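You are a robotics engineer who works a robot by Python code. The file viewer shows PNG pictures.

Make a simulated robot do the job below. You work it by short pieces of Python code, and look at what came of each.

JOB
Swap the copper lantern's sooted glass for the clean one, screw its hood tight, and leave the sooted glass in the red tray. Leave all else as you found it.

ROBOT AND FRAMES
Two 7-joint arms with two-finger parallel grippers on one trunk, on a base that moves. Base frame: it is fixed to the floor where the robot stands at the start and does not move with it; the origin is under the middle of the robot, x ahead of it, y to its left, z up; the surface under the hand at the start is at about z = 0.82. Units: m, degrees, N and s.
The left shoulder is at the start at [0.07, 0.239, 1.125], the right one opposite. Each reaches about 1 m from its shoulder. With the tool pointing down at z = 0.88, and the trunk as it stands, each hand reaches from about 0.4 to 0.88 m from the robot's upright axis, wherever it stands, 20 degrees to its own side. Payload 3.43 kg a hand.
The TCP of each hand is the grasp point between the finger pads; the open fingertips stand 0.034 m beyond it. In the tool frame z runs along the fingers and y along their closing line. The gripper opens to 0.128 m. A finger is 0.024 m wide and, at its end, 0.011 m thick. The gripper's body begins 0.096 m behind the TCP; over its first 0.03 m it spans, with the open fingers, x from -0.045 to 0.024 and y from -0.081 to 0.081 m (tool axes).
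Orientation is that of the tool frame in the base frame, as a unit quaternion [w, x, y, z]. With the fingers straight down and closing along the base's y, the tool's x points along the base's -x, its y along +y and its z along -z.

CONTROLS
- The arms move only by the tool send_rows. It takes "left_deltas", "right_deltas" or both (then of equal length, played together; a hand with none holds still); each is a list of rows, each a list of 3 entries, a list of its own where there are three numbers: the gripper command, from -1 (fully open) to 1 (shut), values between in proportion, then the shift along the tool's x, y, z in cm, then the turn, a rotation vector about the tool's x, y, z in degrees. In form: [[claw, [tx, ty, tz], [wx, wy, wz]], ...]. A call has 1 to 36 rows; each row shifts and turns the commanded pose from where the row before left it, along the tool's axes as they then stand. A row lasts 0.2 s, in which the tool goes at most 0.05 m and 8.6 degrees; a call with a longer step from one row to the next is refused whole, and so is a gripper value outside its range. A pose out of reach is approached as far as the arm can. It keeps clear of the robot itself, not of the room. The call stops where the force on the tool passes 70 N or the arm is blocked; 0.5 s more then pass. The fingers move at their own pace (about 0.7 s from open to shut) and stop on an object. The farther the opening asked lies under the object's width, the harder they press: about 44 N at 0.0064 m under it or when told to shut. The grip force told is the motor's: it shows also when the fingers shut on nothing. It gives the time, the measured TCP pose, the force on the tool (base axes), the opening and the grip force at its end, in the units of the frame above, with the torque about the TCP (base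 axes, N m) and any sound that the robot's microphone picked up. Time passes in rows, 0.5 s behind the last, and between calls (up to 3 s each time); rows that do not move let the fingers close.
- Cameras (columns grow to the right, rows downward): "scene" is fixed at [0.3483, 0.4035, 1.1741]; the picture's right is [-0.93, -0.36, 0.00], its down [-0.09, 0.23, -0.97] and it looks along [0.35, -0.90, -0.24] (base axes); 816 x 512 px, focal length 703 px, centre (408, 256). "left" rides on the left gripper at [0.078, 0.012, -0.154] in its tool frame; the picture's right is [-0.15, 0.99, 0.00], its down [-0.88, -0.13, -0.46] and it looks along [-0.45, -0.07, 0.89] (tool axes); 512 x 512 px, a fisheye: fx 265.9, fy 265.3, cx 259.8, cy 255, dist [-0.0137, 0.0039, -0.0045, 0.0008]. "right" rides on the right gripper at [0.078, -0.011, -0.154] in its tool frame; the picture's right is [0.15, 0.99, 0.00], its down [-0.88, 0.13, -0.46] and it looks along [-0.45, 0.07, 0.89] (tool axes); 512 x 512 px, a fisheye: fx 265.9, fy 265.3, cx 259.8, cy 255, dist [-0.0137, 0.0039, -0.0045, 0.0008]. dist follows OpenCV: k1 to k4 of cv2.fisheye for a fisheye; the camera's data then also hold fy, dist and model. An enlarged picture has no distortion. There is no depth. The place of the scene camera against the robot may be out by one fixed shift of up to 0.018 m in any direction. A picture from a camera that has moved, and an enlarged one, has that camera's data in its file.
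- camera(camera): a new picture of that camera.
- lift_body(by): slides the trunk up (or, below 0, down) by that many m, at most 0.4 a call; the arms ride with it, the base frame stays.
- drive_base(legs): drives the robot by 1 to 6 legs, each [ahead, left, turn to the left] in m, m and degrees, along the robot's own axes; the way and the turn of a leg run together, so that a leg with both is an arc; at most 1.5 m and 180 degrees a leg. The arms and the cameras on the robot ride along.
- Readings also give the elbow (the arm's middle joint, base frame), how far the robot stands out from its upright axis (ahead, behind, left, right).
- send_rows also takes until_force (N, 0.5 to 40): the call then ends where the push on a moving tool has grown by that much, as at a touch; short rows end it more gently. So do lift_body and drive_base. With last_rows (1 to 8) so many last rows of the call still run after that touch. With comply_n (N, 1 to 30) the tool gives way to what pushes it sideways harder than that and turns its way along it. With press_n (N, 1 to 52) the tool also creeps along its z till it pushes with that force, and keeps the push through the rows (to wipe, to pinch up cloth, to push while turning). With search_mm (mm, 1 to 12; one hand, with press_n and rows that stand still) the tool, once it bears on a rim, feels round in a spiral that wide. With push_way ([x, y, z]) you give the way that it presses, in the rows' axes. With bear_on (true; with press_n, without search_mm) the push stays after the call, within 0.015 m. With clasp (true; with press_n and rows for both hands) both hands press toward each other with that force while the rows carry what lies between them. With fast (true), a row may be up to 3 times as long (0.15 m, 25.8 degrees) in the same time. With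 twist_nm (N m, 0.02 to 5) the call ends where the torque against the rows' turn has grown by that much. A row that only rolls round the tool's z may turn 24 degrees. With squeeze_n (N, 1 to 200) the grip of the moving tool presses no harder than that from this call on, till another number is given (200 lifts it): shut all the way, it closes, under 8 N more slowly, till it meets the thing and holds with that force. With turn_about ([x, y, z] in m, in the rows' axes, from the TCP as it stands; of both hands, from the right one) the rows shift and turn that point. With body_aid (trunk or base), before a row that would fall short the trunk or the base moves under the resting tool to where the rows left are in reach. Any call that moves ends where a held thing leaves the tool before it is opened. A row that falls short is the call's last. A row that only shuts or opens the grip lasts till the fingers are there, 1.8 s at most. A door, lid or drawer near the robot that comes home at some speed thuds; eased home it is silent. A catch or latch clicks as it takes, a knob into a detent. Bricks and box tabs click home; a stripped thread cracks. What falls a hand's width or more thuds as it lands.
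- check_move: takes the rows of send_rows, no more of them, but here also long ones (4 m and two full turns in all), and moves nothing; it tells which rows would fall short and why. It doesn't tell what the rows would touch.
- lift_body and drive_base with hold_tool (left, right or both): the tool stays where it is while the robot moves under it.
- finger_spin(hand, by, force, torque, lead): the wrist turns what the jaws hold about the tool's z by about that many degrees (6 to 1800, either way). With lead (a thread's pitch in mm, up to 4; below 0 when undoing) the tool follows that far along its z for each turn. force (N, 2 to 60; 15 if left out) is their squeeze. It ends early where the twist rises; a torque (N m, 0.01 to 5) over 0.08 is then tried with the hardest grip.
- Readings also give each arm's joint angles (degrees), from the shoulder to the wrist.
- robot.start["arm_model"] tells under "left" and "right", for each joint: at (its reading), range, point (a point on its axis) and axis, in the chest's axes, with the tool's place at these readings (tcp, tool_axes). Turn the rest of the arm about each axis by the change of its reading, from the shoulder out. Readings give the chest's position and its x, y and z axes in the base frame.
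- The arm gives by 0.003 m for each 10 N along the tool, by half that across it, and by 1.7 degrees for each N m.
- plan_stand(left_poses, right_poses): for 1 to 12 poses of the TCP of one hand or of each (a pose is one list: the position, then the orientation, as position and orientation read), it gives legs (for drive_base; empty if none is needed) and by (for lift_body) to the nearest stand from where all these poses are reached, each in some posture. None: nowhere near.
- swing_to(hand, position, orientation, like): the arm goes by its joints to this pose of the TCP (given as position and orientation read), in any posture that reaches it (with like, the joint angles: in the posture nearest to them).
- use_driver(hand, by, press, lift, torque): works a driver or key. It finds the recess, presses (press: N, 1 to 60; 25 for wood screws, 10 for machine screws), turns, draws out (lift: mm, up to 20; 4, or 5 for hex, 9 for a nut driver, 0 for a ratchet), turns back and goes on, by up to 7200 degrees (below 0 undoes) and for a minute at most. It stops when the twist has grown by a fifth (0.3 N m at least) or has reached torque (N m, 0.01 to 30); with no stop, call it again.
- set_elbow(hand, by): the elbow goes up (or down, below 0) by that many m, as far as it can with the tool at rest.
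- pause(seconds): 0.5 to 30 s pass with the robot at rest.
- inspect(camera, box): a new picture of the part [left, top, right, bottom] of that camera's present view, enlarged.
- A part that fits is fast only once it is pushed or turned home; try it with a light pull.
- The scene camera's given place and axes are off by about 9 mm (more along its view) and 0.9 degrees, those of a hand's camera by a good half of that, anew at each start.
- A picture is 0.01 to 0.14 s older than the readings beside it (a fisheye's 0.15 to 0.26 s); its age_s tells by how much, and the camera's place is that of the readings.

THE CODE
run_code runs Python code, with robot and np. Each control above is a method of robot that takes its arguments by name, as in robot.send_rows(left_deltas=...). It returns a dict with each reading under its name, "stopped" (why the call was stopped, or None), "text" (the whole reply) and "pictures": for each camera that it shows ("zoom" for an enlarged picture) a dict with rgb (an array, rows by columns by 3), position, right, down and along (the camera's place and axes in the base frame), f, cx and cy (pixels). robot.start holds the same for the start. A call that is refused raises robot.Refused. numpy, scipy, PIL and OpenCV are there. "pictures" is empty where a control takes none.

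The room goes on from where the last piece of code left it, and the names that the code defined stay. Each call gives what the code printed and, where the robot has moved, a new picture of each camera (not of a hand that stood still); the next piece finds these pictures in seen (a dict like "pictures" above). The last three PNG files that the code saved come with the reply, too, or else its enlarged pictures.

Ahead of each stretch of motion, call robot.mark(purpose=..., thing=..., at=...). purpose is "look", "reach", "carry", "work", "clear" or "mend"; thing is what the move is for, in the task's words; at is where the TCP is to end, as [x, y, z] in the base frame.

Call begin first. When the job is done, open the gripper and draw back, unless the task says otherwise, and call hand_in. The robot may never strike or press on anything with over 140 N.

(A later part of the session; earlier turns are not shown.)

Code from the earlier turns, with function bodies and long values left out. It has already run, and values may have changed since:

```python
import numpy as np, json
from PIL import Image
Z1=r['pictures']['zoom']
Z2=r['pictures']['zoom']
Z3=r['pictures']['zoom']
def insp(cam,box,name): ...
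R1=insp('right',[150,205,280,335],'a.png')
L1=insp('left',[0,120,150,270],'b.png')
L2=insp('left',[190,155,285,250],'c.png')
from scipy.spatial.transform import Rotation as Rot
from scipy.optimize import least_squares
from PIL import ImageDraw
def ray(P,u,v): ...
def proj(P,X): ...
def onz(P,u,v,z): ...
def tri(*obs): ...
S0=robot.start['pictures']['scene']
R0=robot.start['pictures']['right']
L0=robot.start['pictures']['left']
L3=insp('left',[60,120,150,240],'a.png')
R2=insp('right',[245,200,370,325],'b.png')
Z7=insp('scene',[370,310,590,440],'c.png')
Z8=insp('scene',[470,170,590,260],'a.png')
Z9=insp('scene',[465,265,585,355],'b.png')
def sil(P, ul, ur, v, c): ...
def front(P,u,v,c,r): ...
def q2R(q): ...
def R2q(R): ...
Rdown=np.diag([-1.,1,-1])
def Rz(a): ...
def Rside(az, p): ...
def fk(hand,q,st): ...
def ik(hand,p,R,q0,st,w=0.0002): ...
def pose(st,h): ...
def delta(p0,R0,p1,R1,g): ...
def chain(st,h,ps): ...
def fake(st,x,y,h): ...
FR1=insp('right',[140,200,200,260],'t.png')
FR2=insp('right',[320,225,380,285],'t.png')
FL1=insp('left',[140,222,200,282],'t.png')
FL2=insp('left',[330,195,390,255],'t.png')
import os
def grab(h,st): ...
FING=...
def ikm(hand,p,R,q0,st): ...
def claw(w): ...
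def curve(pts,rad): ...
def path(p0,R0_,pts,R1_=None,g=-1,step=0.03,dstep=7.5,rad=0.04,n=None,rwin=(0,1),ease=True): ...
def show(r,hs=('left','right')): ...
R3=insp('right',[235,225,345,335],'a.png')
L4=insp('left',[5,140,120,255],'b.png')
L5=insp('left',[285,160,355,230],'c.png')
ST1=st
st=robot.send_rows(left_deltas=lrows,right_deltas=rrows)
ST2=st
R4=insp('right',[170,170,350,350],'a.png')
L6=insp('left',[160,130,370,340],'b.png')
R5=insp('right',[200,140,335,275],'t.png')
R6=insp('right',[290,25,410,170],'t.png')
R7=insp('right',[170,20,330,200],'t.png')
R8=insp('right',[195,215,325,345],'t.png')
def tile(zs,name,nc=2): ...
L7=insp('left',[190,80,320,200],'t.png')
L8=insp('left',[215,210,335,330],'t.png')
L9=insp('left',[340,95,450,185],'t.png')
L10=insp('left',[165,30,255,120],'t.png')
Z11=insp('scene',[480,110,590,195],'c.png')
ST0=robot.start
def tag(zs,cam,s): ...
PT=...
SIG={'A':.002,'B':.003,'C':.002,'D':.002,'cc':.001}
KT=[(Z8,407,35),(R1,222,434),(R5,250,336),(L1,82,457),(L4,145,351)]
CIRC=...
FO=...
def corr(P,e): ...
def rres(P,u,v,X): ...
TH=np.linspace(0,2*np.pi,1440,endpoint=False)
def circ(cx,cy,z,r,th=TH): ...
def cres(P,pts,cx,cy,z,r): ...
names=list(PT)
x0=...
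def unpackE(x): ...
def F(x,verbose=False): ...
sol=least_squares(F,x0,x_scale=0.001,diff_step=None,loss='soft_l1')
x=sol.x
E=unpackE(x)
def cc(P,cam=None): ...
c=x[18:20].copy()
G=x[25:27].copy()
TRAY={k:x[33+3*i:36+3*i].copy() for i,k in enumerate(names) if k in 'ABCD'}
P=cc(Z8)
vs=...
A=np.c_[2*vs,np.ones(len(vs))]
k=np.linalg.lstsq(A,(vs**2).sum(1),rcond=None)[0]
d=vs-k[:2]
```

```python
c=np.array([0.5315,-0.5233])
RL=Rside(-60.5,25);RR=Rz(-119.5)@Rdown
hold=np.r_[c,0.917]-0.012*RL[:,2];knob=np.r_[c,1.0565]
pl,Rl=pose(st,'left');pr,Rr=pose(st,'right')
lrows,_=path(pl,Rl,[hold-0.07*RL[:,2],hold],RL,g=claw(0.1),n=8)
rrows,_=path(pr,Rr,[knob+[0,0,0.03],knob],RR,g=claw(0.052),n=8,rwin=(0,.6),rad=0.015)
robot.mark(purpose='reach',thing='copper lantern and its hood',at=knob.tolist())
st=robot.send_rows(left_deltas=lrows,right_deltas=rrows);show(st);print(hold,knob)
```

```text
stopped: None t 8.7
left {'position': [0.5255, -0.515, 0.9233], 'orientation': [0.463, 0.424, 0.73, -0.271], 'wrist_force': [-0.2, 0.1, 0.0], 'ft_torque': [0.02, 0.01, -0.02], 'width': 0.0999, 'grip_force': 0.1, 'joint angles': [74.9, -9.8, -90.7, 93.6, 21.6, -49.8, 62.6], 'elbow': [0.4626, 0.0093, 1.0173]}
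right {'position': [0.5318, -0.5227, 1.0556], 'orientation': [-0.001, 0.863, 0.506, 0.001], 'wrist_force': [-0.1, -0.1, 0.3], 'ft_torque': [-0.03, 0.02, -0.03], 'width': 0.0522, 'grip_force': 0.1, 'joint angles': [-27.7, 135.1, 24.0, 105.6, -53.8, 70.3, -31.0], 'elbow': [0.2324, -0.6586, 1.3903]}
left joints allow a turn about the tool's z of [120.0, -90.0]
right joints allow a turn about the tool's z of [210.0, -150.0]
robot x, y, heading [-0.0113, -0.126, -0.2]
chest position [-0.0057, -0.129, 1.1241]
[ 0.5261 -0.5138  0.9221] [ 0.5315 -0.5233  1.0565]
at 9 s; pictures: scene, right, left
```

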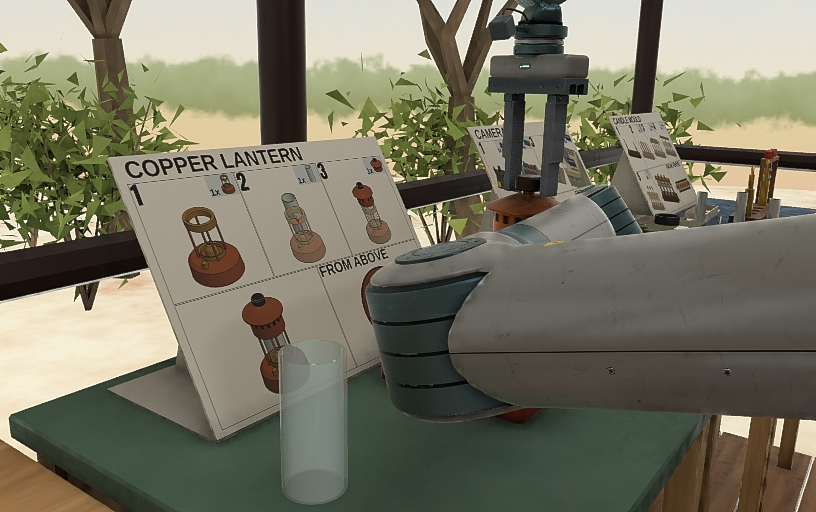

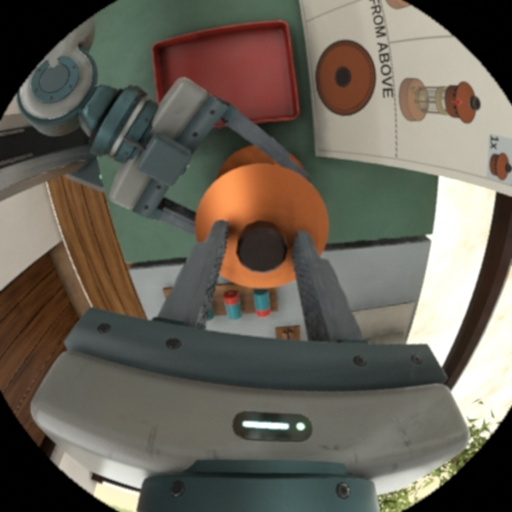

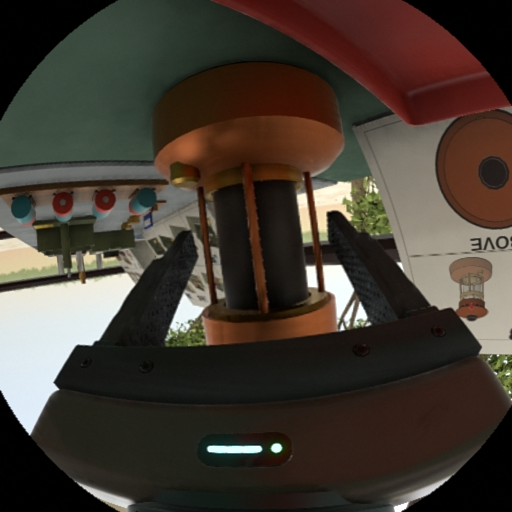

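```python
def zoom(cam,box):
    Z=robot.inspect(camera=cam,box=box)['pictures']['zoom'];Z['cam']=cam;Z['st']=st;return Z
def overlay(Z,curves,cols=None):
    im=Image.fromarray(Z['rgb']).copy();d=ImageDraw.Draw(im);P=cc(Z)
    for i,X in enumerate(curves):
        for u,v in proj(P,X): d.point((u,v),fill=(cols[i] if cols else (0,255,255)))
    return np.array(im)
T2=np.linspace(0,2*np.pi,180)
def line(a,b,n=60): return np.linspace(np.array(a,float),np.array(b,float),n)
def pads(s,h):
    p,R=pose(s,h);w=s[h+'_width']/2+.0006;o=[]
    for sy in(-1,1):
        q=[p+R@np.array(v) for v in([.0115,sy*w,-.02],[.0115,sy*w,.034],[-.0115,sy*w,.034],[-.0115,sy*w,-.02])]
        o+=[line(q[i],q[i+1],30) for i in range(3)]
    return np.vstack(o)
posts=lambda c:np.vstack([line(np.r_[c+.037*np.array([np.cos(a),np.sin(a)]),.87],np.r_[c+.037*np.array([np.cos(a),np.sin(a)]),.952]) for a in np.radians([29.5,119.5,209.5])])
Ra=zoom('right',[195,170,330,305]);La=zoom('left',[165,150,355,340]);Sa=zoom('scene',[485,140,580,225])
tile([overlay(Ra,[circ(*c,1.0034,.0578,T2),circ(*c,1.042,.019,T2),pads(st,'right')]),overlay(La,[posts(c),pads(st,'left'),circ(*c,.9525,.04,T2),circ(*c,.955,.045,T2)])],'a.png')
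Image.fromarray(overlay(Sa,[circ(*c,1.0034,.0578,T2),circ(*c,1.042,.019,T2),pads(st,'right')])).save('b.png')
```

```text
at 9 s; pictures: a.png, b.png
```

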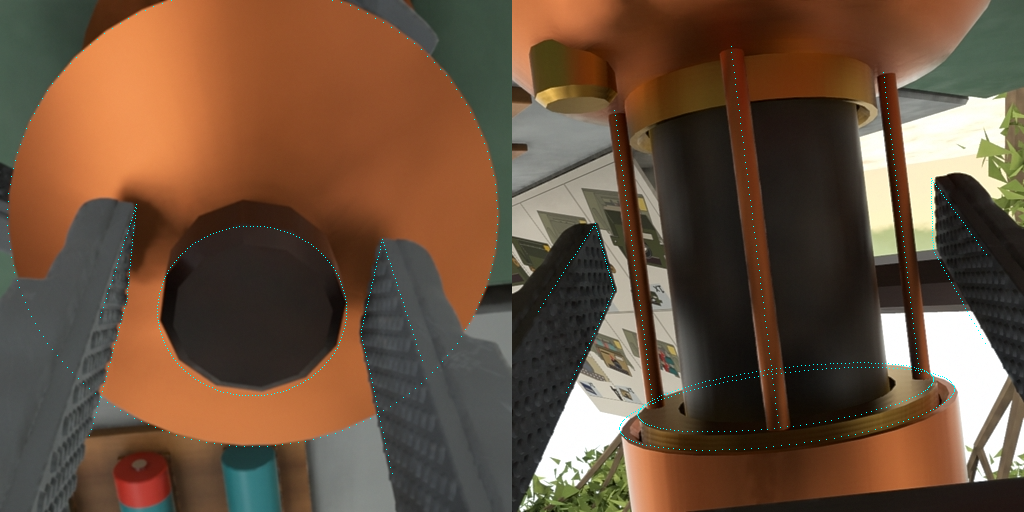

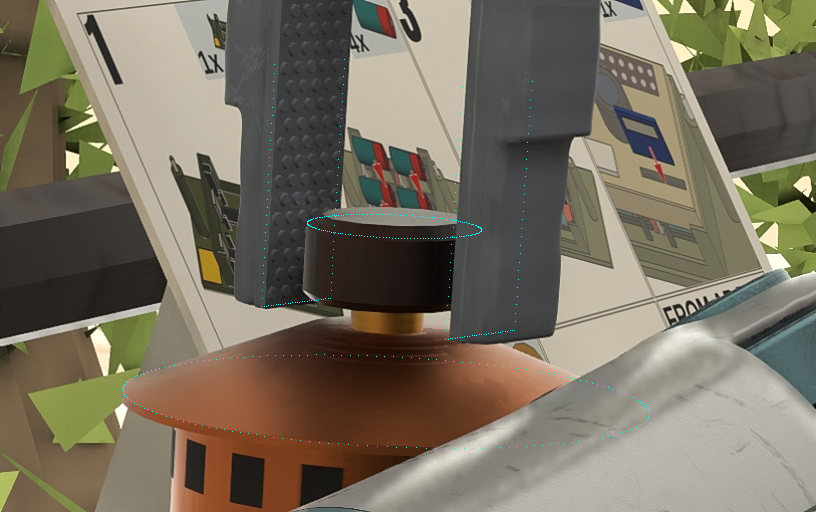

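```python
robot.mark(purpose='reach',thing='copper lantern',at=hold.tolist())
st=robot.send_rows(left_deltas=[[1,[0,0.1,0],[0,0,0]],[1,[0,0,0],[0,0,0]],[1,[0,0,0],[0,0,0]]],squeeze_n=40);show(st)
La=zoom('left',[165,150,355,340]);Ra=zoom('right',[195,170,330,305])
tile([overlay(Ra,[circ(*c,1.0034,.0578,T2),circ(*c,1.042,.019,T2),pads(st,'right')]),overlay(La,[posts(c),pads(st,'left'),circ(*c,.9525,.04,T2),circ(*c,.955,.045,T2)])],'a.png')
```

```text
stopped: None t 9.8
left {'position': [0.5273, -0.5153, 0.9227], 'orientation': [0.462, 0.424, 0.73, -0.271], 'wrist_force': [0.3, -5.0, 1.1], 'ft_torque': [-0.18, -0.06, -0.16], 'width': 0.0798, 'grip_force': 44.0, 'joint angles': [75.0, -9.7, -90.7, 93.5, 21.9, -49.7, 62.5], 'elbow': [0.4643, 0.0088, 1.0195]}
right {'position': [0.5318, -0.5228, 1.0557], 'orientation': [-0.001, 0.863, 0.505, 0.001], 'wrist_force': [0.6, 0.3, -0.6], 'ft_torque': [0.01, -0.01, 0.03], 'width': 0.0522, 'grip_force': 0.1, 'joint angles': [-27.7, 135.1, 24.0, 105.6, -53.8, 70.3, -31.0], 'elbow': [0.2324, -0.6586, 1.3903]}
left joints allow a turn about the tool's z of [120.0, -90.0]
robot x, y, heading [-0.0113, -0.126, -0.2]
chest position [-0.0058, -0.1292, 1.1241]
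at 10 s; pictures: scene, left, a.png
```

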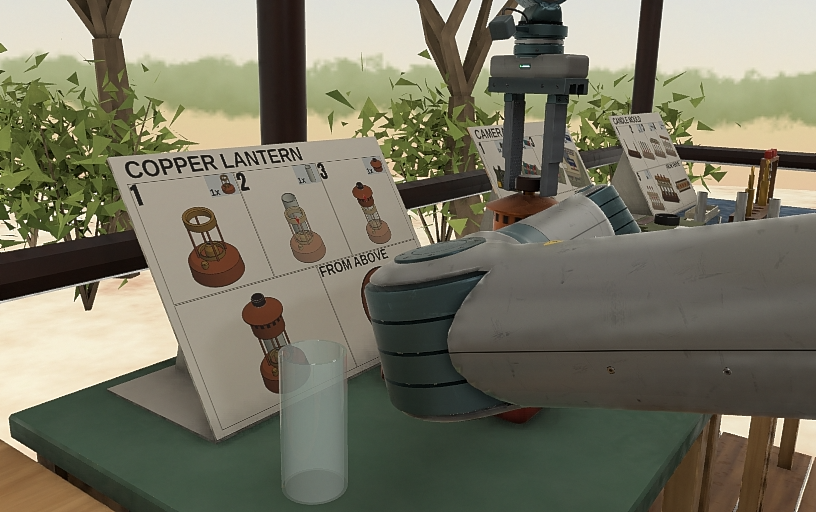

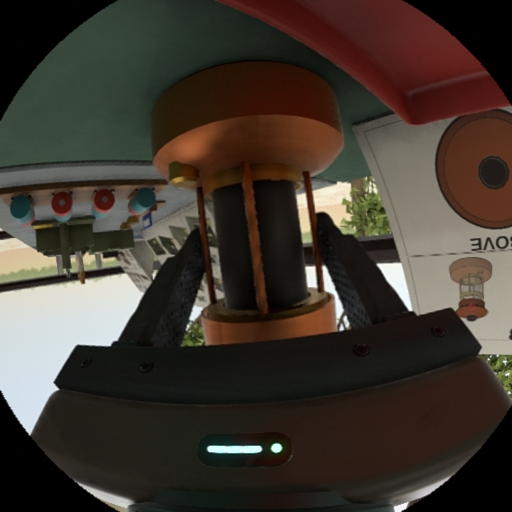

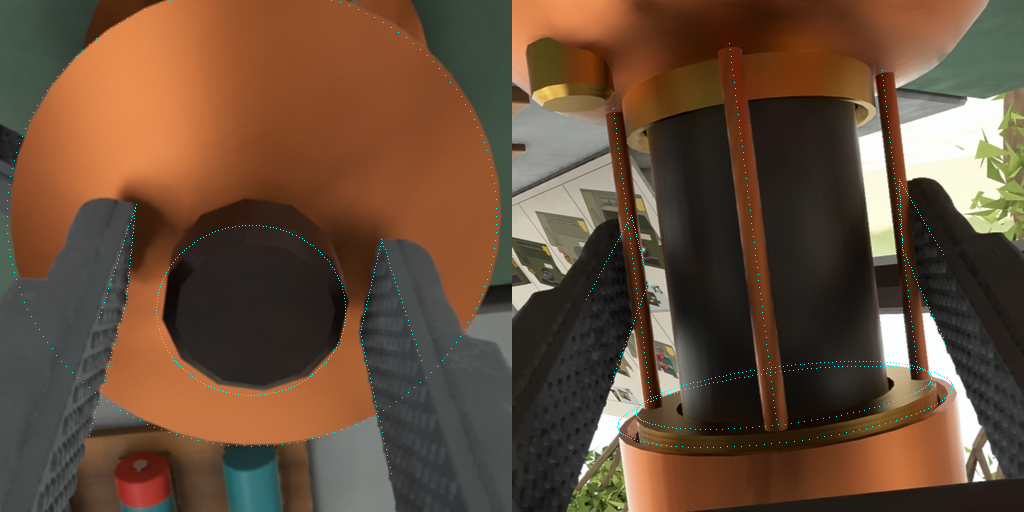

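```python
HOLDPOSE=pose(st,'left')
robot.mark(purpose='work',thing='hood',at=(knob+[0,0,0.001]).tolist())
r=robot.finger_spin(hand='right',by=-120,force=40,torque=2.0,lead=-3)
print(r['text']);st={**st,**r}
La=zoom('left',[165,150,355,340]);Ra=zoom('right',[195,170,330,305])
tile([overlay(Ra,[circ(*c,1.0034,.0578,T2),circ(*c,1.042,.019,T2),pads(st,'right')]),overlay(La,[posts(c),pads(st,'left'),circ(*c,.9525,.04,T2),circ(*c,.955,.045,T2)])],'a.png')
```

```text
time_s: 18.0
left_position: [0.5271, -0.5139, 0.9216]
left_orientation: [0.461, 0.424, 0.731, -0.27]
left_wrist_force: [-0.9, -2.2, 0.5]
left_mean force: [-1.07, -1.28, 1.42]
left_ft_torque: [-0.03, -0.08, 0.01]
left_width: 0.0798
left_grip_force: 43.9
left_joint angles: [75.0, -9.6, -90.7, 93.6, 21.8, -49.6, 62.5]
left_elbow: [0.4648, 0.0106, 1.0179]
right_position: [0.5322, -0.5237, 1.0564]
right_orientation: [-0.002, -0.005, 1.0, 0.0]
right_wrist_force: [-0.4, 0.0, 0.3]
right_mean force: [-0.19, 0.29, 0.06]
right_ft_torque: [-0.03, 0.0, -0.01]
right_width: 0.0558
right_grip_force: 0.2
right_joint angles: [-37.2, 126.2, 42.5, 105.2, -63.0, 82.3, -143.5]
right_elbow: [0.2429, -0.6999, 1.3288]
trunk travel left (down, up): [-0.606, 0.334]
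robot x, y, heading: [-0.0113, -0.126, -0.2]
stands out: [0.599, 0.299, 0.306, 0.663]
chest position: [-0.0058, -0.1291, 1.1241]
chest axes: [[1.0, 0.0001, -0.0036], [-0.0001, 1.0, 0.0024], [0.0036, -0.0024, 1.0]]
fingers rolled: -120.0
strokes: 2
at 18 s; pictures: scene, right, a.png
```

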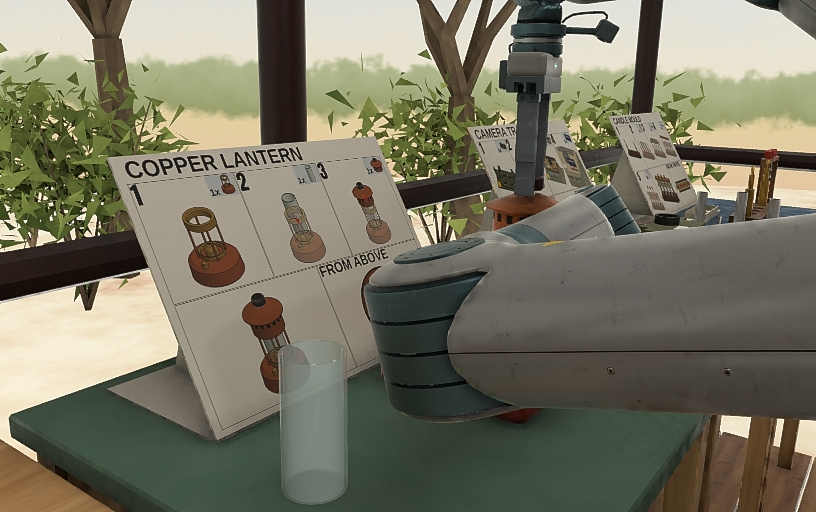

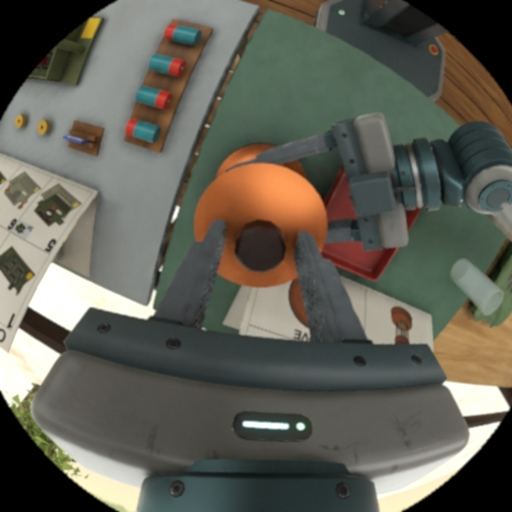

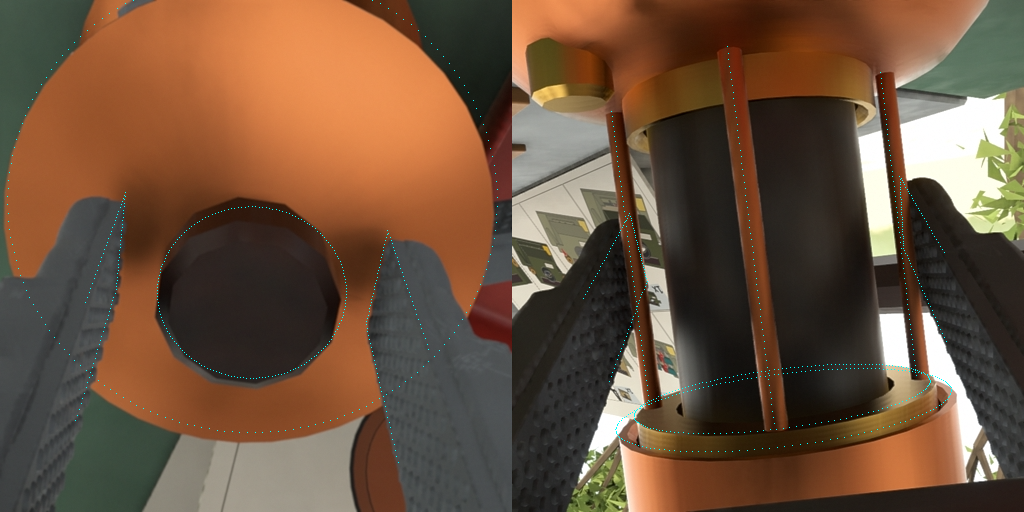

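```python
robot.mark(purpose='work',thing='hood',at=(knob+[0,0,0.007]).tolist())
r=robot.finger_spin(hand='right',by=-720,force=30,torque=2.0,lead=-3)
print(r['text']);st={**st,**r}
La=zoom('left',[165,150,355,340]);Ra=zoom('right',[195,170,330,305])
tile([overlay(Ra,[circ(*c,1.0034,.0578,T2),circ(*c,1.042,.019,T2),pads(st,'right')]),overlay(La,[posts(c),pads(st,'left'),circ(*c,.9525,.04,T2),circ(*c,.955,.045,T2)])],'a.png')
```

```text
time_s: 52.5
left_position: [0.5268, -0.5134, 0.9216]
left_orientation: [0.462, 0.424, 0.73, -0.27]
left_wrist_force: [-2.9, 1.9, -0.2]
left_ft_torque: [-0.2, -0.12, -0.31]
left_width: 0.0798
left_grip_force: 44.1
left_joint angles: [75.1, -9.6, -90.8, 93.7, 22.0, -49.7, 62.4]
left_elbow: [0.4648, 0.0106, 1.0179]
right_position: [0.5321, -0.5233, 1.0653]
right_orientation: [0.001, -0.006, 1.0, 0.0]
right_wrist_force: [0.0, 0.3, -1.2]
right_ft_torque: [0.01, -0.01, 0.02]
right_width: 0.0368
right_grip_force: 29.0
right_joint angles: [-35.1, 127.1, 40.5, 104.7, -61.7, 81.8, -144.6]
right_elbow: [0.239, -0.6957, 1.3365]
trunk travel left (down, up): [-0.606, 0.334]
robot x, y, heading: [-0.0113, -0.126, -0.2]
stands out: [0.598, 0.299, 0.306, 0.659]
chest position: [-0.0058, -0.129, 1.1241]
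chest axes: [[1.0, 0.0001, -0.0036], [-0.0001, 1.0, 0.0023], [0.0036, -0.0023, 1.0]]
fingers rolled: -720.0
strokes: 5
stopped: it has come off its thread and is still held
at 52 s; pictures: scene, right, a.png
```

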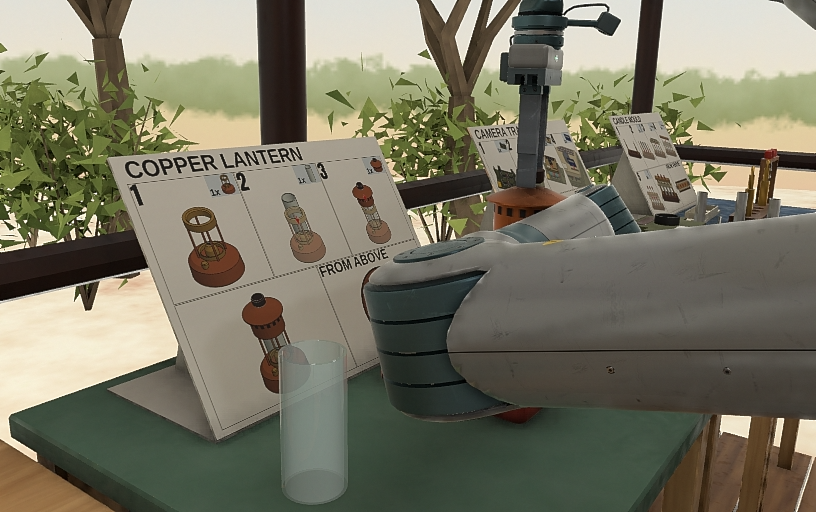

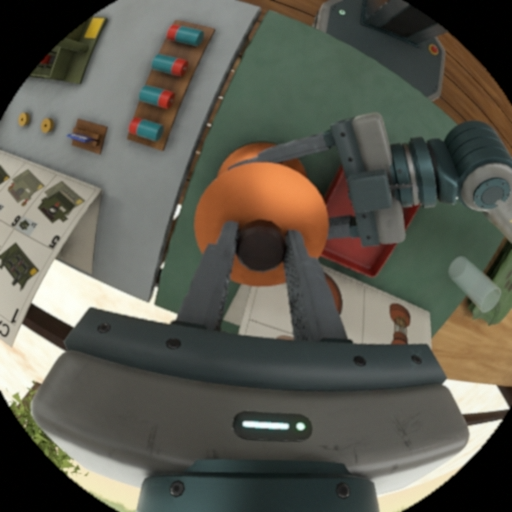

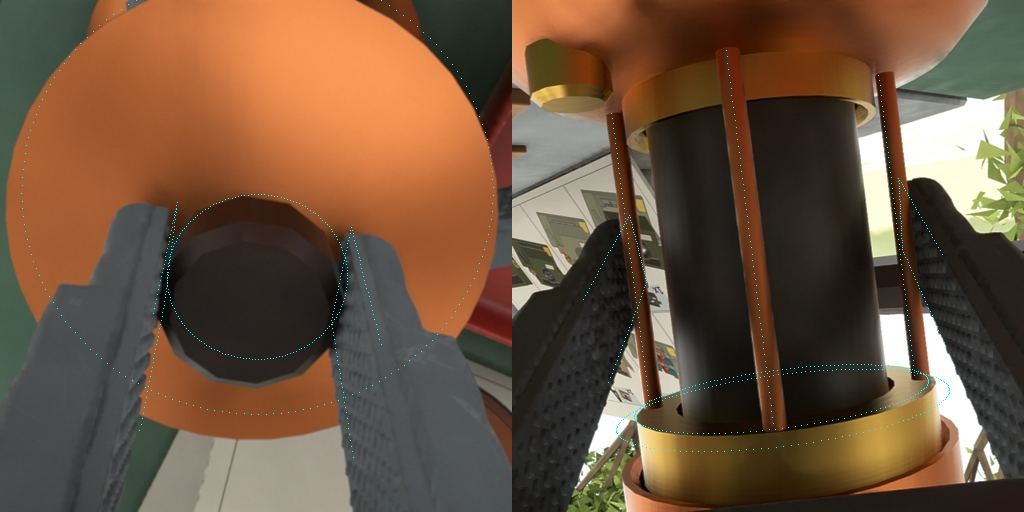

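```python
OFFPOSE=pose(st,'right');RaOFF=Ra;LaOFF=La
pr,Rr=OFFPOSE
park=np.array([0.50,-0.69,1.135])
r1,ps1=path(pr,Rr,[pr+[0,0,0.042]],g=1,n=4,ease=False)
r2,ps2=path(*ps1[-1],[pr+[0,0,0.07],park],g=1,rad=0.028,step=0.028)
print(robot.check_move(right_deltas=r1+r2)['text'])
robot.mark(purpose='carry',thing='hood',at=park.tolist())
st=robot.send_rows(right_deltas=r1+r2,squeeze_n=30);show(st)
Sa=zoom('scene',[485,185,575,265]);Ra=zoom('right',[320,170,460,310]);La=zoom('left',[165,190,355,380])
tile([Ra,La],'a.png');Image.fromarray(Sa['rgb']).save('b.png')
```

```text
every row is in reach
stopped: None t 55.3
left {'position': [0.5268, -0.5135, 0.9216], 'orientation': [0.462, 0.424, 0.73, -0.27], 'wrist_force': [-3.1, 2.8, 1.8], 'ft_torque': [0.47, 0.23, -0.22], 'width': 0.0798, 'grip_force': 43.5, 'joint angles': [75.2, -9.5, -90.7, 93.8, 22.1, -49.7, 62.4], 'elbow': [0.4643, 0.0113, 1.0162]}
right {'position': [0.5004, -0.6892, 1.1374], 'orientation': [0.002, -0.006, 1.0, 0.0], 'wrist_force': [0.3, 0.0, -2.3], 'ft_torque': [0.0, 0.04, 0.01], 'width': 0.0368, 'grip_force': 28.4, 'joint angles': [-24.1, 116.4, 37.2, 88.9, -66.1, 99.9, -165.9], 'elbow': [0.168, -0.7388, 1.3033]}
right joints allow a turn about the tool's z of [360.0, 0.0]
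robot x, y, heading [-0.0113, -0.126, -0.2]
chest position [-0.0058, -0.1298, 1.1248]
at 55 s; pictures: scene, right, a.png, b.png
```

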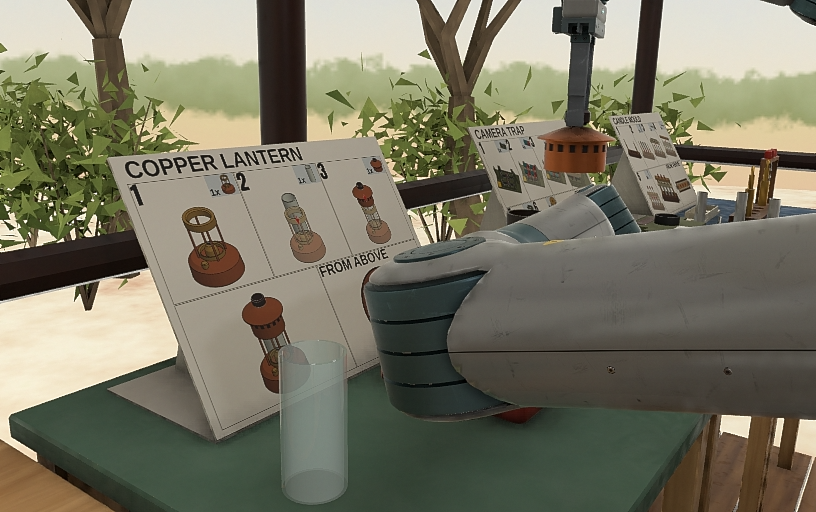

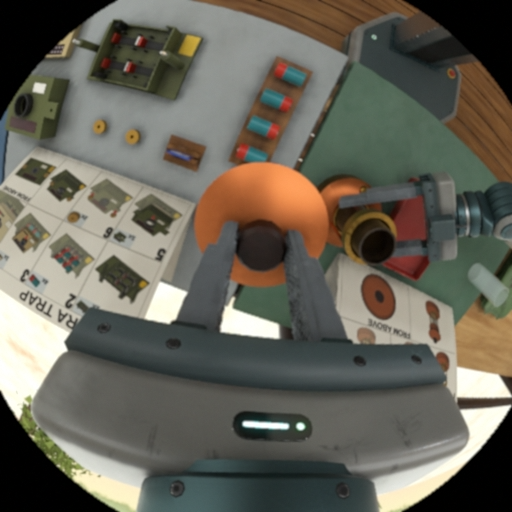

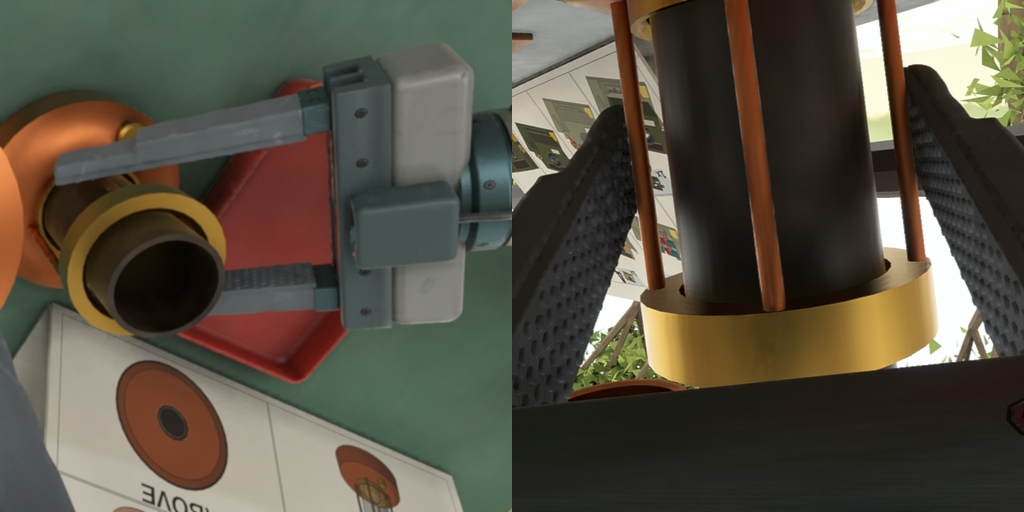

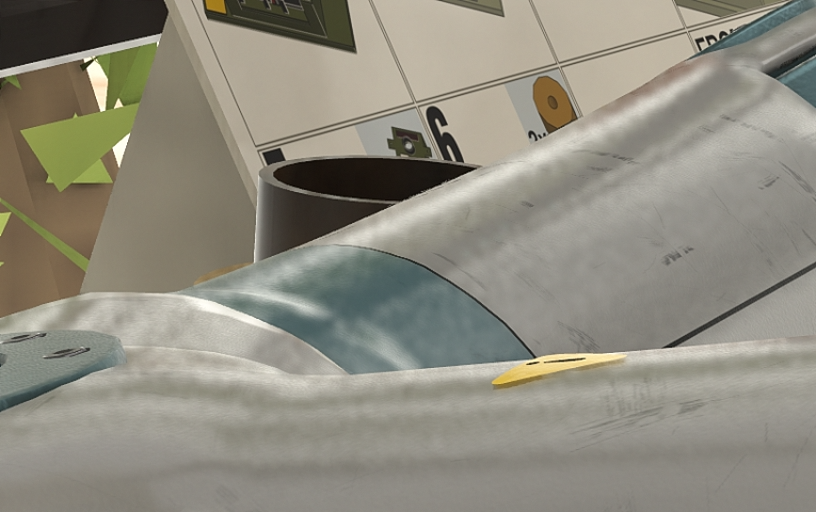

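```python
print('ring top L',front(cc(La),200,387,c,.0385),front(cc(La),260,312,c,.041))
def fitc(obs,p0,free):
    p0=np.array(p0,float)
    def f(y):
        p=p0.copy();p[free]=y;return np.concatenate([cres(cc(P),np.array(pts,float),*p) for P,pts in obs])
    s=least_squares(f,p0[free],x_scale=.001);p=p0.copy();p[free]=s.x;return p,(s.fun*1000).round(1)
print('ring bottom',fitc([(La,[(129,300),(421,275),(260,312),(190,314),(350,300)])],[*c,.9525,.041],[2,3]))
print('ring top',fitc([(La,[(138,368),(426,335),(200,387),(380,365)])],[*c,.968,.041],[2]))
print('glass top',fitc([(Sa,[(258,175),(380,155),(370,202)]),(Ra,[(106,293),(225,275),(172,233),(158,338)])],[*c,.994,.028],[0,1,2]))
Rb=zoom('right',[335,200,405,270])
tile([Rb,overlay(Rb,[circ(*c,.968,.041,T2),circ(*c,.994,.028,T2),circ(*c,.968,.033,T2)])],'a.png')
```

```text
ring top L [ 0.4975 -0.4939  0.9675] [ 0.5112 -0.4875  0.9527]
ring bottom (array([ 0.5315, -0.5233,  0.9527,  0.0417]), array([ 2.2, -2.1,  0.1,  0.7, -0.9]))
ring top (array([ 0.5315, -0.5233,  0.9697,  0.041 ]), array([ 1.1, -1.3,  0.6, -0.6]))
glass top (array([ 0.5328, -0.5256,  0.9939,  0.028 ]), array([ 0.1, -0.2,  0. ,  0.8,  0.8,  0.8,  0.9]))
at 55 s; pictures: a.png
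```

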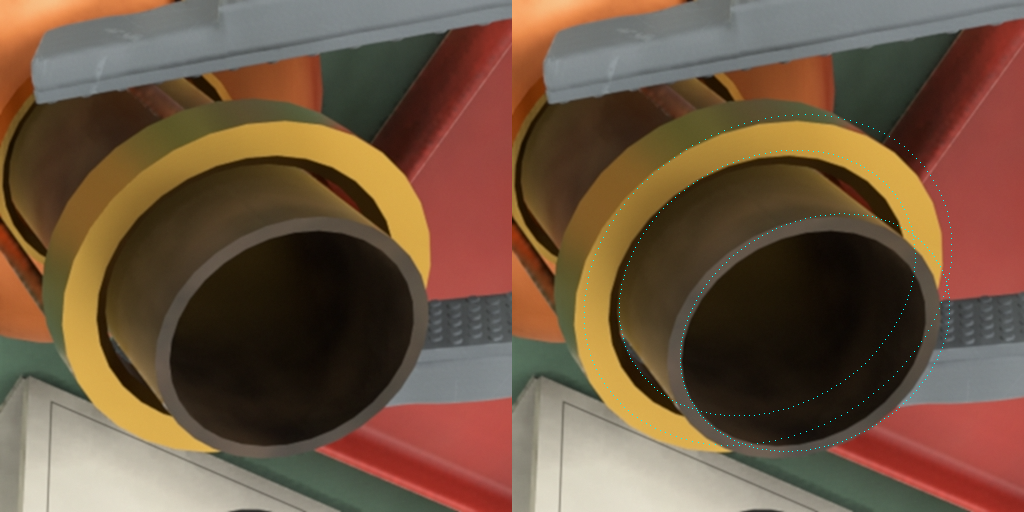

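```python
GO=0.018
def gt(xy,ztop,R=None):
    R=RL if R is None else R
    return np.r_[xy,ztop-0.0055]-GO*R[:,2]
grip=gt(c+[0.0003,-0.0003],0.994)
pl,Rl=pose(st,'left')
rows=[[claw(0.108),[0,0,0],[0,0,0]]]
r2,_=path(pl,Rl,[grip],RL,g=claw(0.108),n=5)
robot.mark(purpose='reach',thing='sooted glass',at=grip.tolist())
st=robot.send_rows(left_deltas=rows+r2);show(st,['left']);print(grip)
La=zoom('left',[165,130,355,320]);Ra=zoom('right',[325,180,435,290])
tile([overlay(Ra,[pads(st,'left')]),overlay(La,[posts(c),pads(st,'left'),circ(*c,.968,.041,T2),circ(*c,.994,.028,T2)])],'a.png')
```

```text
stopped: None t 57.7
left {'position': [0.5228, -0.5096, 0.9971], 'orientation': [0.462, 0.424, 0.731, -0.269], 'wrist_force': [0.1, -0.4, 0.4], 'ft_torque': [-0.06, 0.03, 0.02], 'width': 0.1078, 'grip_force': 0.1, 'joint angles': [82.4, -9.4, -86.5, 97.0, 30.0, -53.6, 61.6], 'elbow': [0.474, 0.0127, 1.0694]}
left joints allow a turn about the tool's z of [130.0, -90.0]
robot x, y, heading [-0.0113, -0.126, -0.2]
chest position [-0.0043, -0.1298, 1.1241]
[ 0.5238 -0.5094  0.9961]
at 58 s; pictures: scene, left, a.png
```

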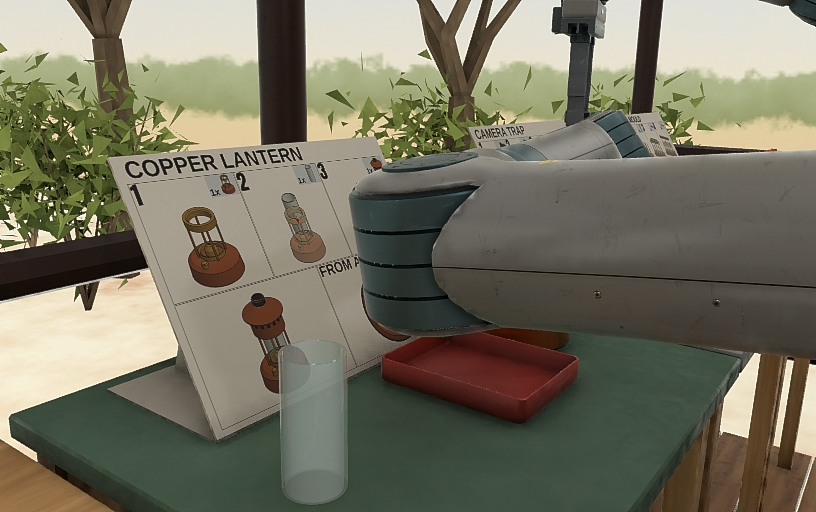

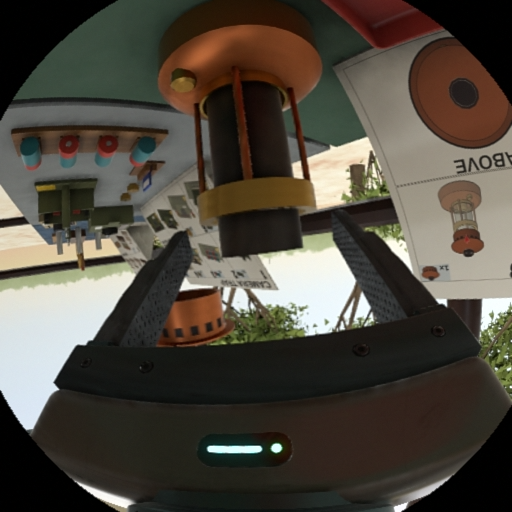

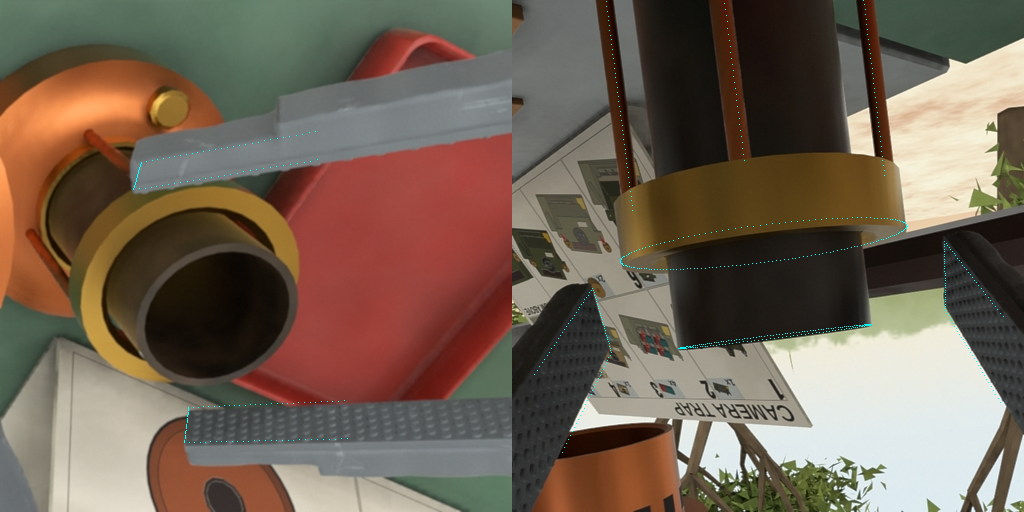

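```python
Z3r=[0,0,0]
st=robot.send_rows(left_deltas=[[1,[0.03,0.05,0.03],Z3r]]+[[1,Z3r,Z3r]]*3,squeeze_n=14);show(st,['left'])
GRIPPOSE=pose(st,'left');LaG=zoom('left',[150,40,370,280]);RaG=zoom('right',[325,180,435,290]);STG=st
assert 0.05<st['left_width']<0.06
pl,Rl=GRIPPOSE
rows,_=path(pl,Rl,[pl+[0,0,0.02]],g=1,n=4,ease=False)
robot.mark(purpose='carry',thing='sooted glass',at=(pl+[0,0,0.02]).tolist())
st=robot.send_rows(left_deltas=rows,until_force=6);show(st,['left'])
La=zoom('left',[150,40,370,280])
tile([overlay(LaG,[posts(c),circ(*c,.968,.041,T2),circ(*c,.994,.028,T2)]),overlay(La,[posts(c),circ(*c,.968,.041,T2),circ(*c,1.014,.028,T2),circ(*c,.8895,.028,T2)])],'a.png')
```

```text
stopped: None t 62.2
left {'position': [0.5238, -0.5077, 0.9966], 'orientation': [0.464, 0.425, 0.729, -0.27], 'wrist_force': [-0.4, -0.7, 1.7], 'ft_torque': [-0.02, -0.04, 0.0], 'width': 0.0567, 'grip_force': 12.5, 'joint angles': [82.1, -9.3, -86.4, 97.1, 29.5, -53.6, 61.2], 'elbow': [0.4737, 0.0136, 1.0679]}
left joints allow a turn about the tool's z of [130.0, -90.0]
robot x, y, heading [-0.0113, -0.126, -0.2]
chest position [-0.0045, -0.1298, 1.1242]
stopped: None t 63.5
left {'position': [0.5234, -0.5084, 1.0165], 'orientation': [0.463, 0.425, 0.73, -0.269], 'wrist_force': [0.0, -1.1, -1.0], 'ft_torque': [-0.02, 0.01, 0.0], 'width': 0.0567, 'grip_force': 12.7, 'joint angles': [83.8, -9.4, -85.0, 97.2, 31.9, -54.5, 60.6], 'elbow': [0.4767, 0.0113, 1.0828]}
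left joints allow a turn about the tool's z of [130.0, -90.0]
robot x, y, heading [-0.0113, -0.126, -0.2]
chest position [-0.0043, -0.1299, 1.1241]
at 63 s; pictures: scene, left, a.png
```

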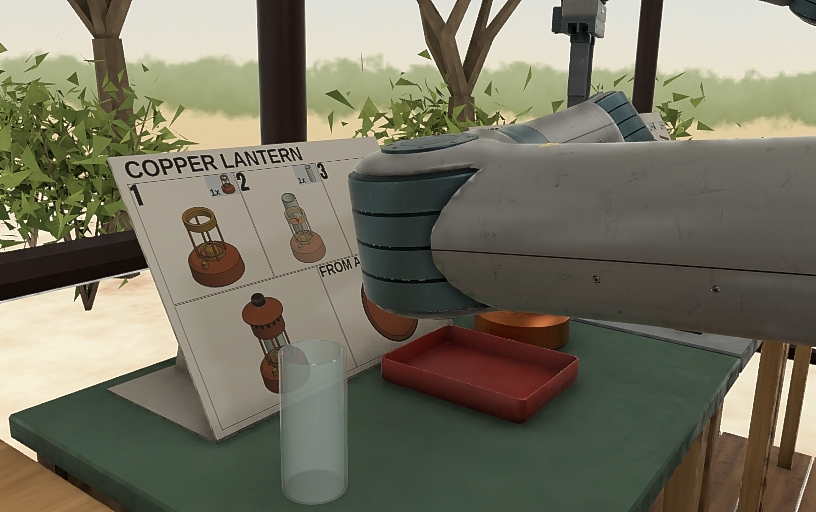

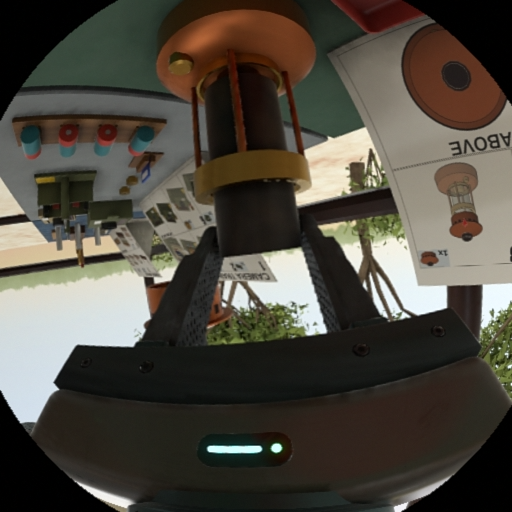

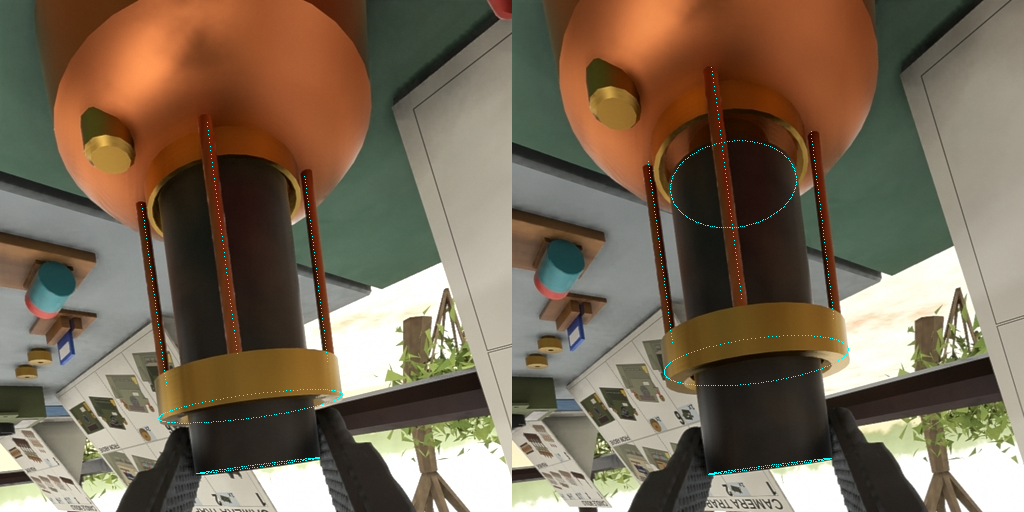

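```python
tc=np.mean([TRAY[k][:2] for k in 'ABCD'],0);u=np.array([.967,-.255]);v=np.array([.251,.968])
T=tc+0.042*u+0.024*v
off=GRIPPOSE[0][:2]-c;print(T,off)
pl,Rl=pose(st,'left')
up=pl+[0,0,0.08]
r1,ps1=path(pl,Rl,[up],g=1,n=6,ease=False)
dirT=(T-c)/np.linalg.norm(T-c)
place=np.r_[T+off,0.962]
r2,ps2=path(up,Rl,[up+[0,0,0.024],np.r_[up[:2]+0.11*dirT,up[2]+0.024],np.r_[place[:2],1.03],place],g=1,rad=[0.016,0.04,0.03],step=0.026)
print(len(r1+r2),robot.check_move(left_deltas=r1+r2)['text'])
for p,_ in ps2: print(round(np.linalg.norm(p[:2]-off-c),3),round(p[2]-0.127,3),end=' | ')
robot.mark(purpose='carry',thing='sooted glass',at=[float(place[0]),float(place[1]),0.952])
st=robot.send_rows(left_deltas=r1+r2);show(st,['left'])
if st['stopped'] is None:
    pl,Rl=pose(st,'left')
    rows,_=path(pl,Rl,[pl-[0,0,0.015]],g=1,n=8,ease=False)
    st=robot.send_rows(left_deltas=rows,until_force=2.5);show(st,['left'])
La=zoom('left',[150,40,370,280]);Ra=zoom('right',[330,180,450,300]);Sa=zoom('scene',[370,240,590,430])
tile([La,Ra],'a.png');Image.fromarray(Sa['rgb']).save('b.png')
```

```text
[ 0.5889 -0.3365] [-0.0077  0.0156]
20 every row is in reach
0.001 0.982 | 0.017 0.994 | 0.042 0.994 | 0.066 0.994 | 0.09 0.991 | 0.112 0.983 | 0.132 0.969 | 0.149 0.952 | 0.165 0.934 | 0.182 0.917 | 0.192 0.895 | 0.195 0.871 | 0.195 0.847 | 0.195 0.835 | stopped: None t 67.9
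left {'position': [0.5837, -0.3214, 0.9612], 'orientation': [0.464, 0.425, 0.729, -0.27], 'wrist_force': [0.3, -0.2, -1.5], 'ft_torque': [0.02, 0.02, 0.03], 'width': 0.0567, 'grip_force': 12.3, 'joint angles': [77.0, 16.3, -84.6, 112.4, 33.2, -45.7, 51.6], 'elbow': [0.4673, 0.2029, 1.0318]}
left joints allow a turn about the tool's z of [340.0, -180.0]
robot x, y, heading [-0.0113, -0.126, -0.2]
chest position [-0.0057, -0.1276, 1.1247]
stopped: stopped in row 8 (left hand): the force on the tool changed by as much as was asked; the commanded pose now lies on the row's line, as far along as the tool got t 70.1
left {'position': [0.5836, -0.3199, 0.9505], 'orientation': [0.465, 0.425, 0.728, -0.27], 'wrist_force': [1.2, 0.3, 0.8], 'ft_torque': [-0.01, -0.02, 0.01], 'width': 0.0567, 'grip_force': 12.6, 'joint angles': [75.7, 16.4, -84.9, 112.2, 32.0, -45.3, 51.4], 'elbow': [0.4698, 0.2051, 1.0217]}
left joints allow a turn about the tool's z of [340.0, -180.0]
robot x, y, heading [-0.0113, -0.126, -0.2]
chest position [-0.006, -0.1275, 1.1246]
stopped in row 8 (left hand) the force on the tool changed by as much as was asked; the commanded pose now lies on the row's line, as far along as the tool got
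at 70 s; pictures: scene, left, a.png, b.png
```

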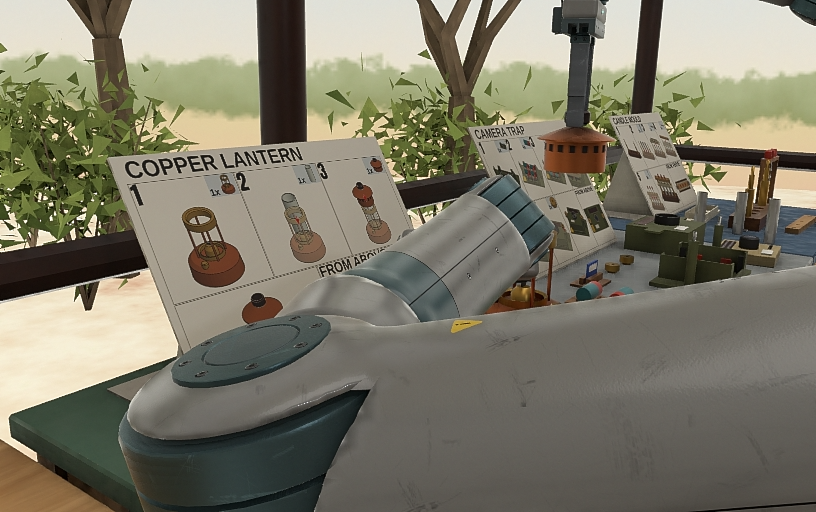

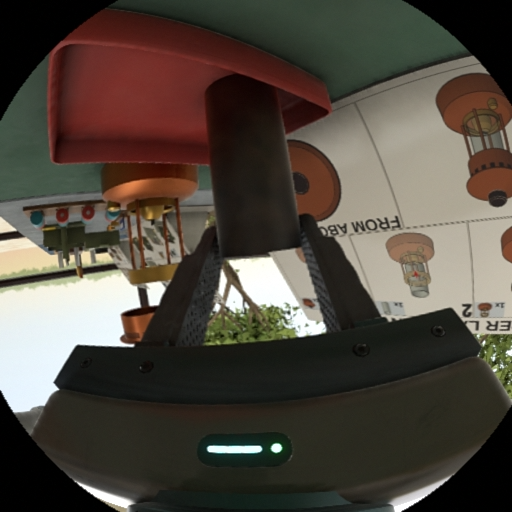

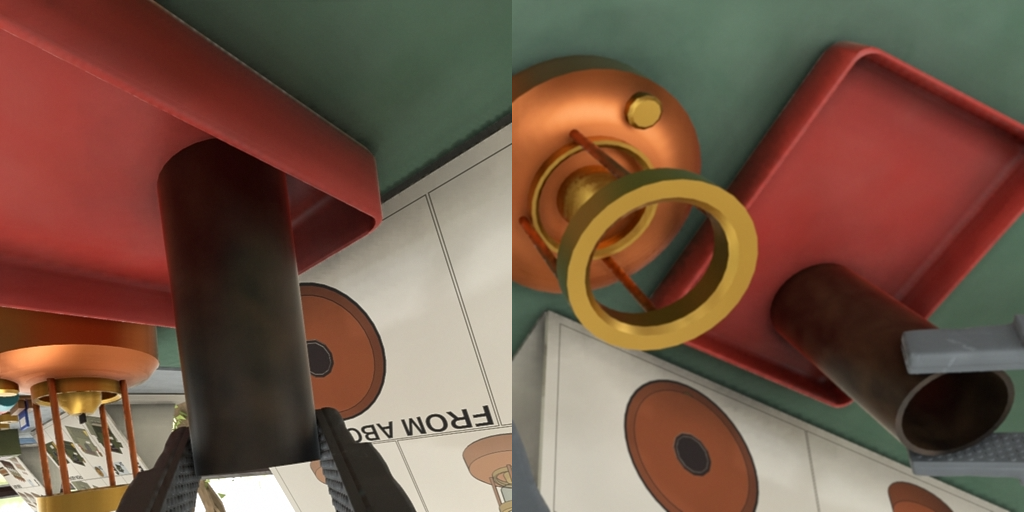

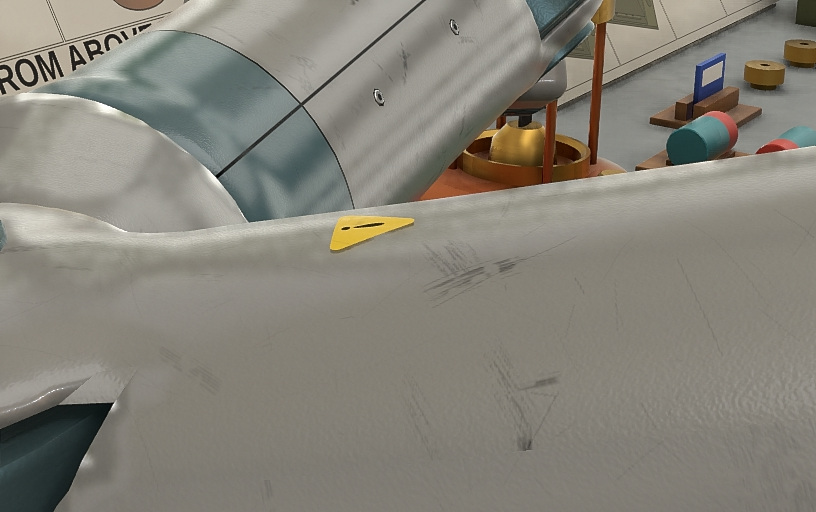

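```python
pl,Rl=pose(st,'left');SOOT=pl[:2]-off
hz=np.r_[RL[:2,2]/np.linalg.norm(RL[:2,2]),0]
g2=gt(G,0.947)
rows=[[claw(0.095),Z3r,Z3r]]
r2,ps2=path(pl,Rl,[pl-0.05*hz+[0,0,0.055],g2-0.04*hz+[0,0,0.055],g2],RL,g=claw(0.095),rad=0.04,step=0.03)
print(len(r2),g2,robot.check_move(left_deltas=rows+r2)['text'])
robot.mark(purpose='clear',thing='sooted glass',at=pl.tolist())
st=robot.send_rows(left_deltas=rows)
robot.mark(purpose='reach',thing='clean glass',at=g2.tolist())
st=robot.send_rows(left_deltas=r2);show(st,['left'])
La=zoom('left',[150,40,370,280]);Ra=zoom('right',[330,180,450,300])
tile([overlay(La,[circ(*G,.947,.028,T2),circ(*G,.8225,.028,T2),pads(st,'left')]),Ra],'a.png')
```

```text
14 [ 0.606  -0.0615  0.9491] every row is in reach
stopped: None t 73.9
left {'position': [0.6057, -0.0632, 0.9477], 'orientation': [0.463, 0.427, 0.728, -0.271], 'wrist_force': [-0.1, 0.3, -0.3], 'ft_torque': [0.03, -0.03, 0.02], 'width': 0.0948, 'grip_force': 0.1, 'joint angles': [82.5, 51.1, -93.0, 120.5, 57.8, -21.7, 25.9], 'elbow': [0.353, 0.4266, 1.0831]}
left joints allow a turn about the tool's z of [330.0, -170.0]
robot x, y, heading [-0.0113, -0.126, -0.2]
chest position [-0.0067, -0.1268, 1.1252]
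at 74 s; pictures: scene, left, a.png
```

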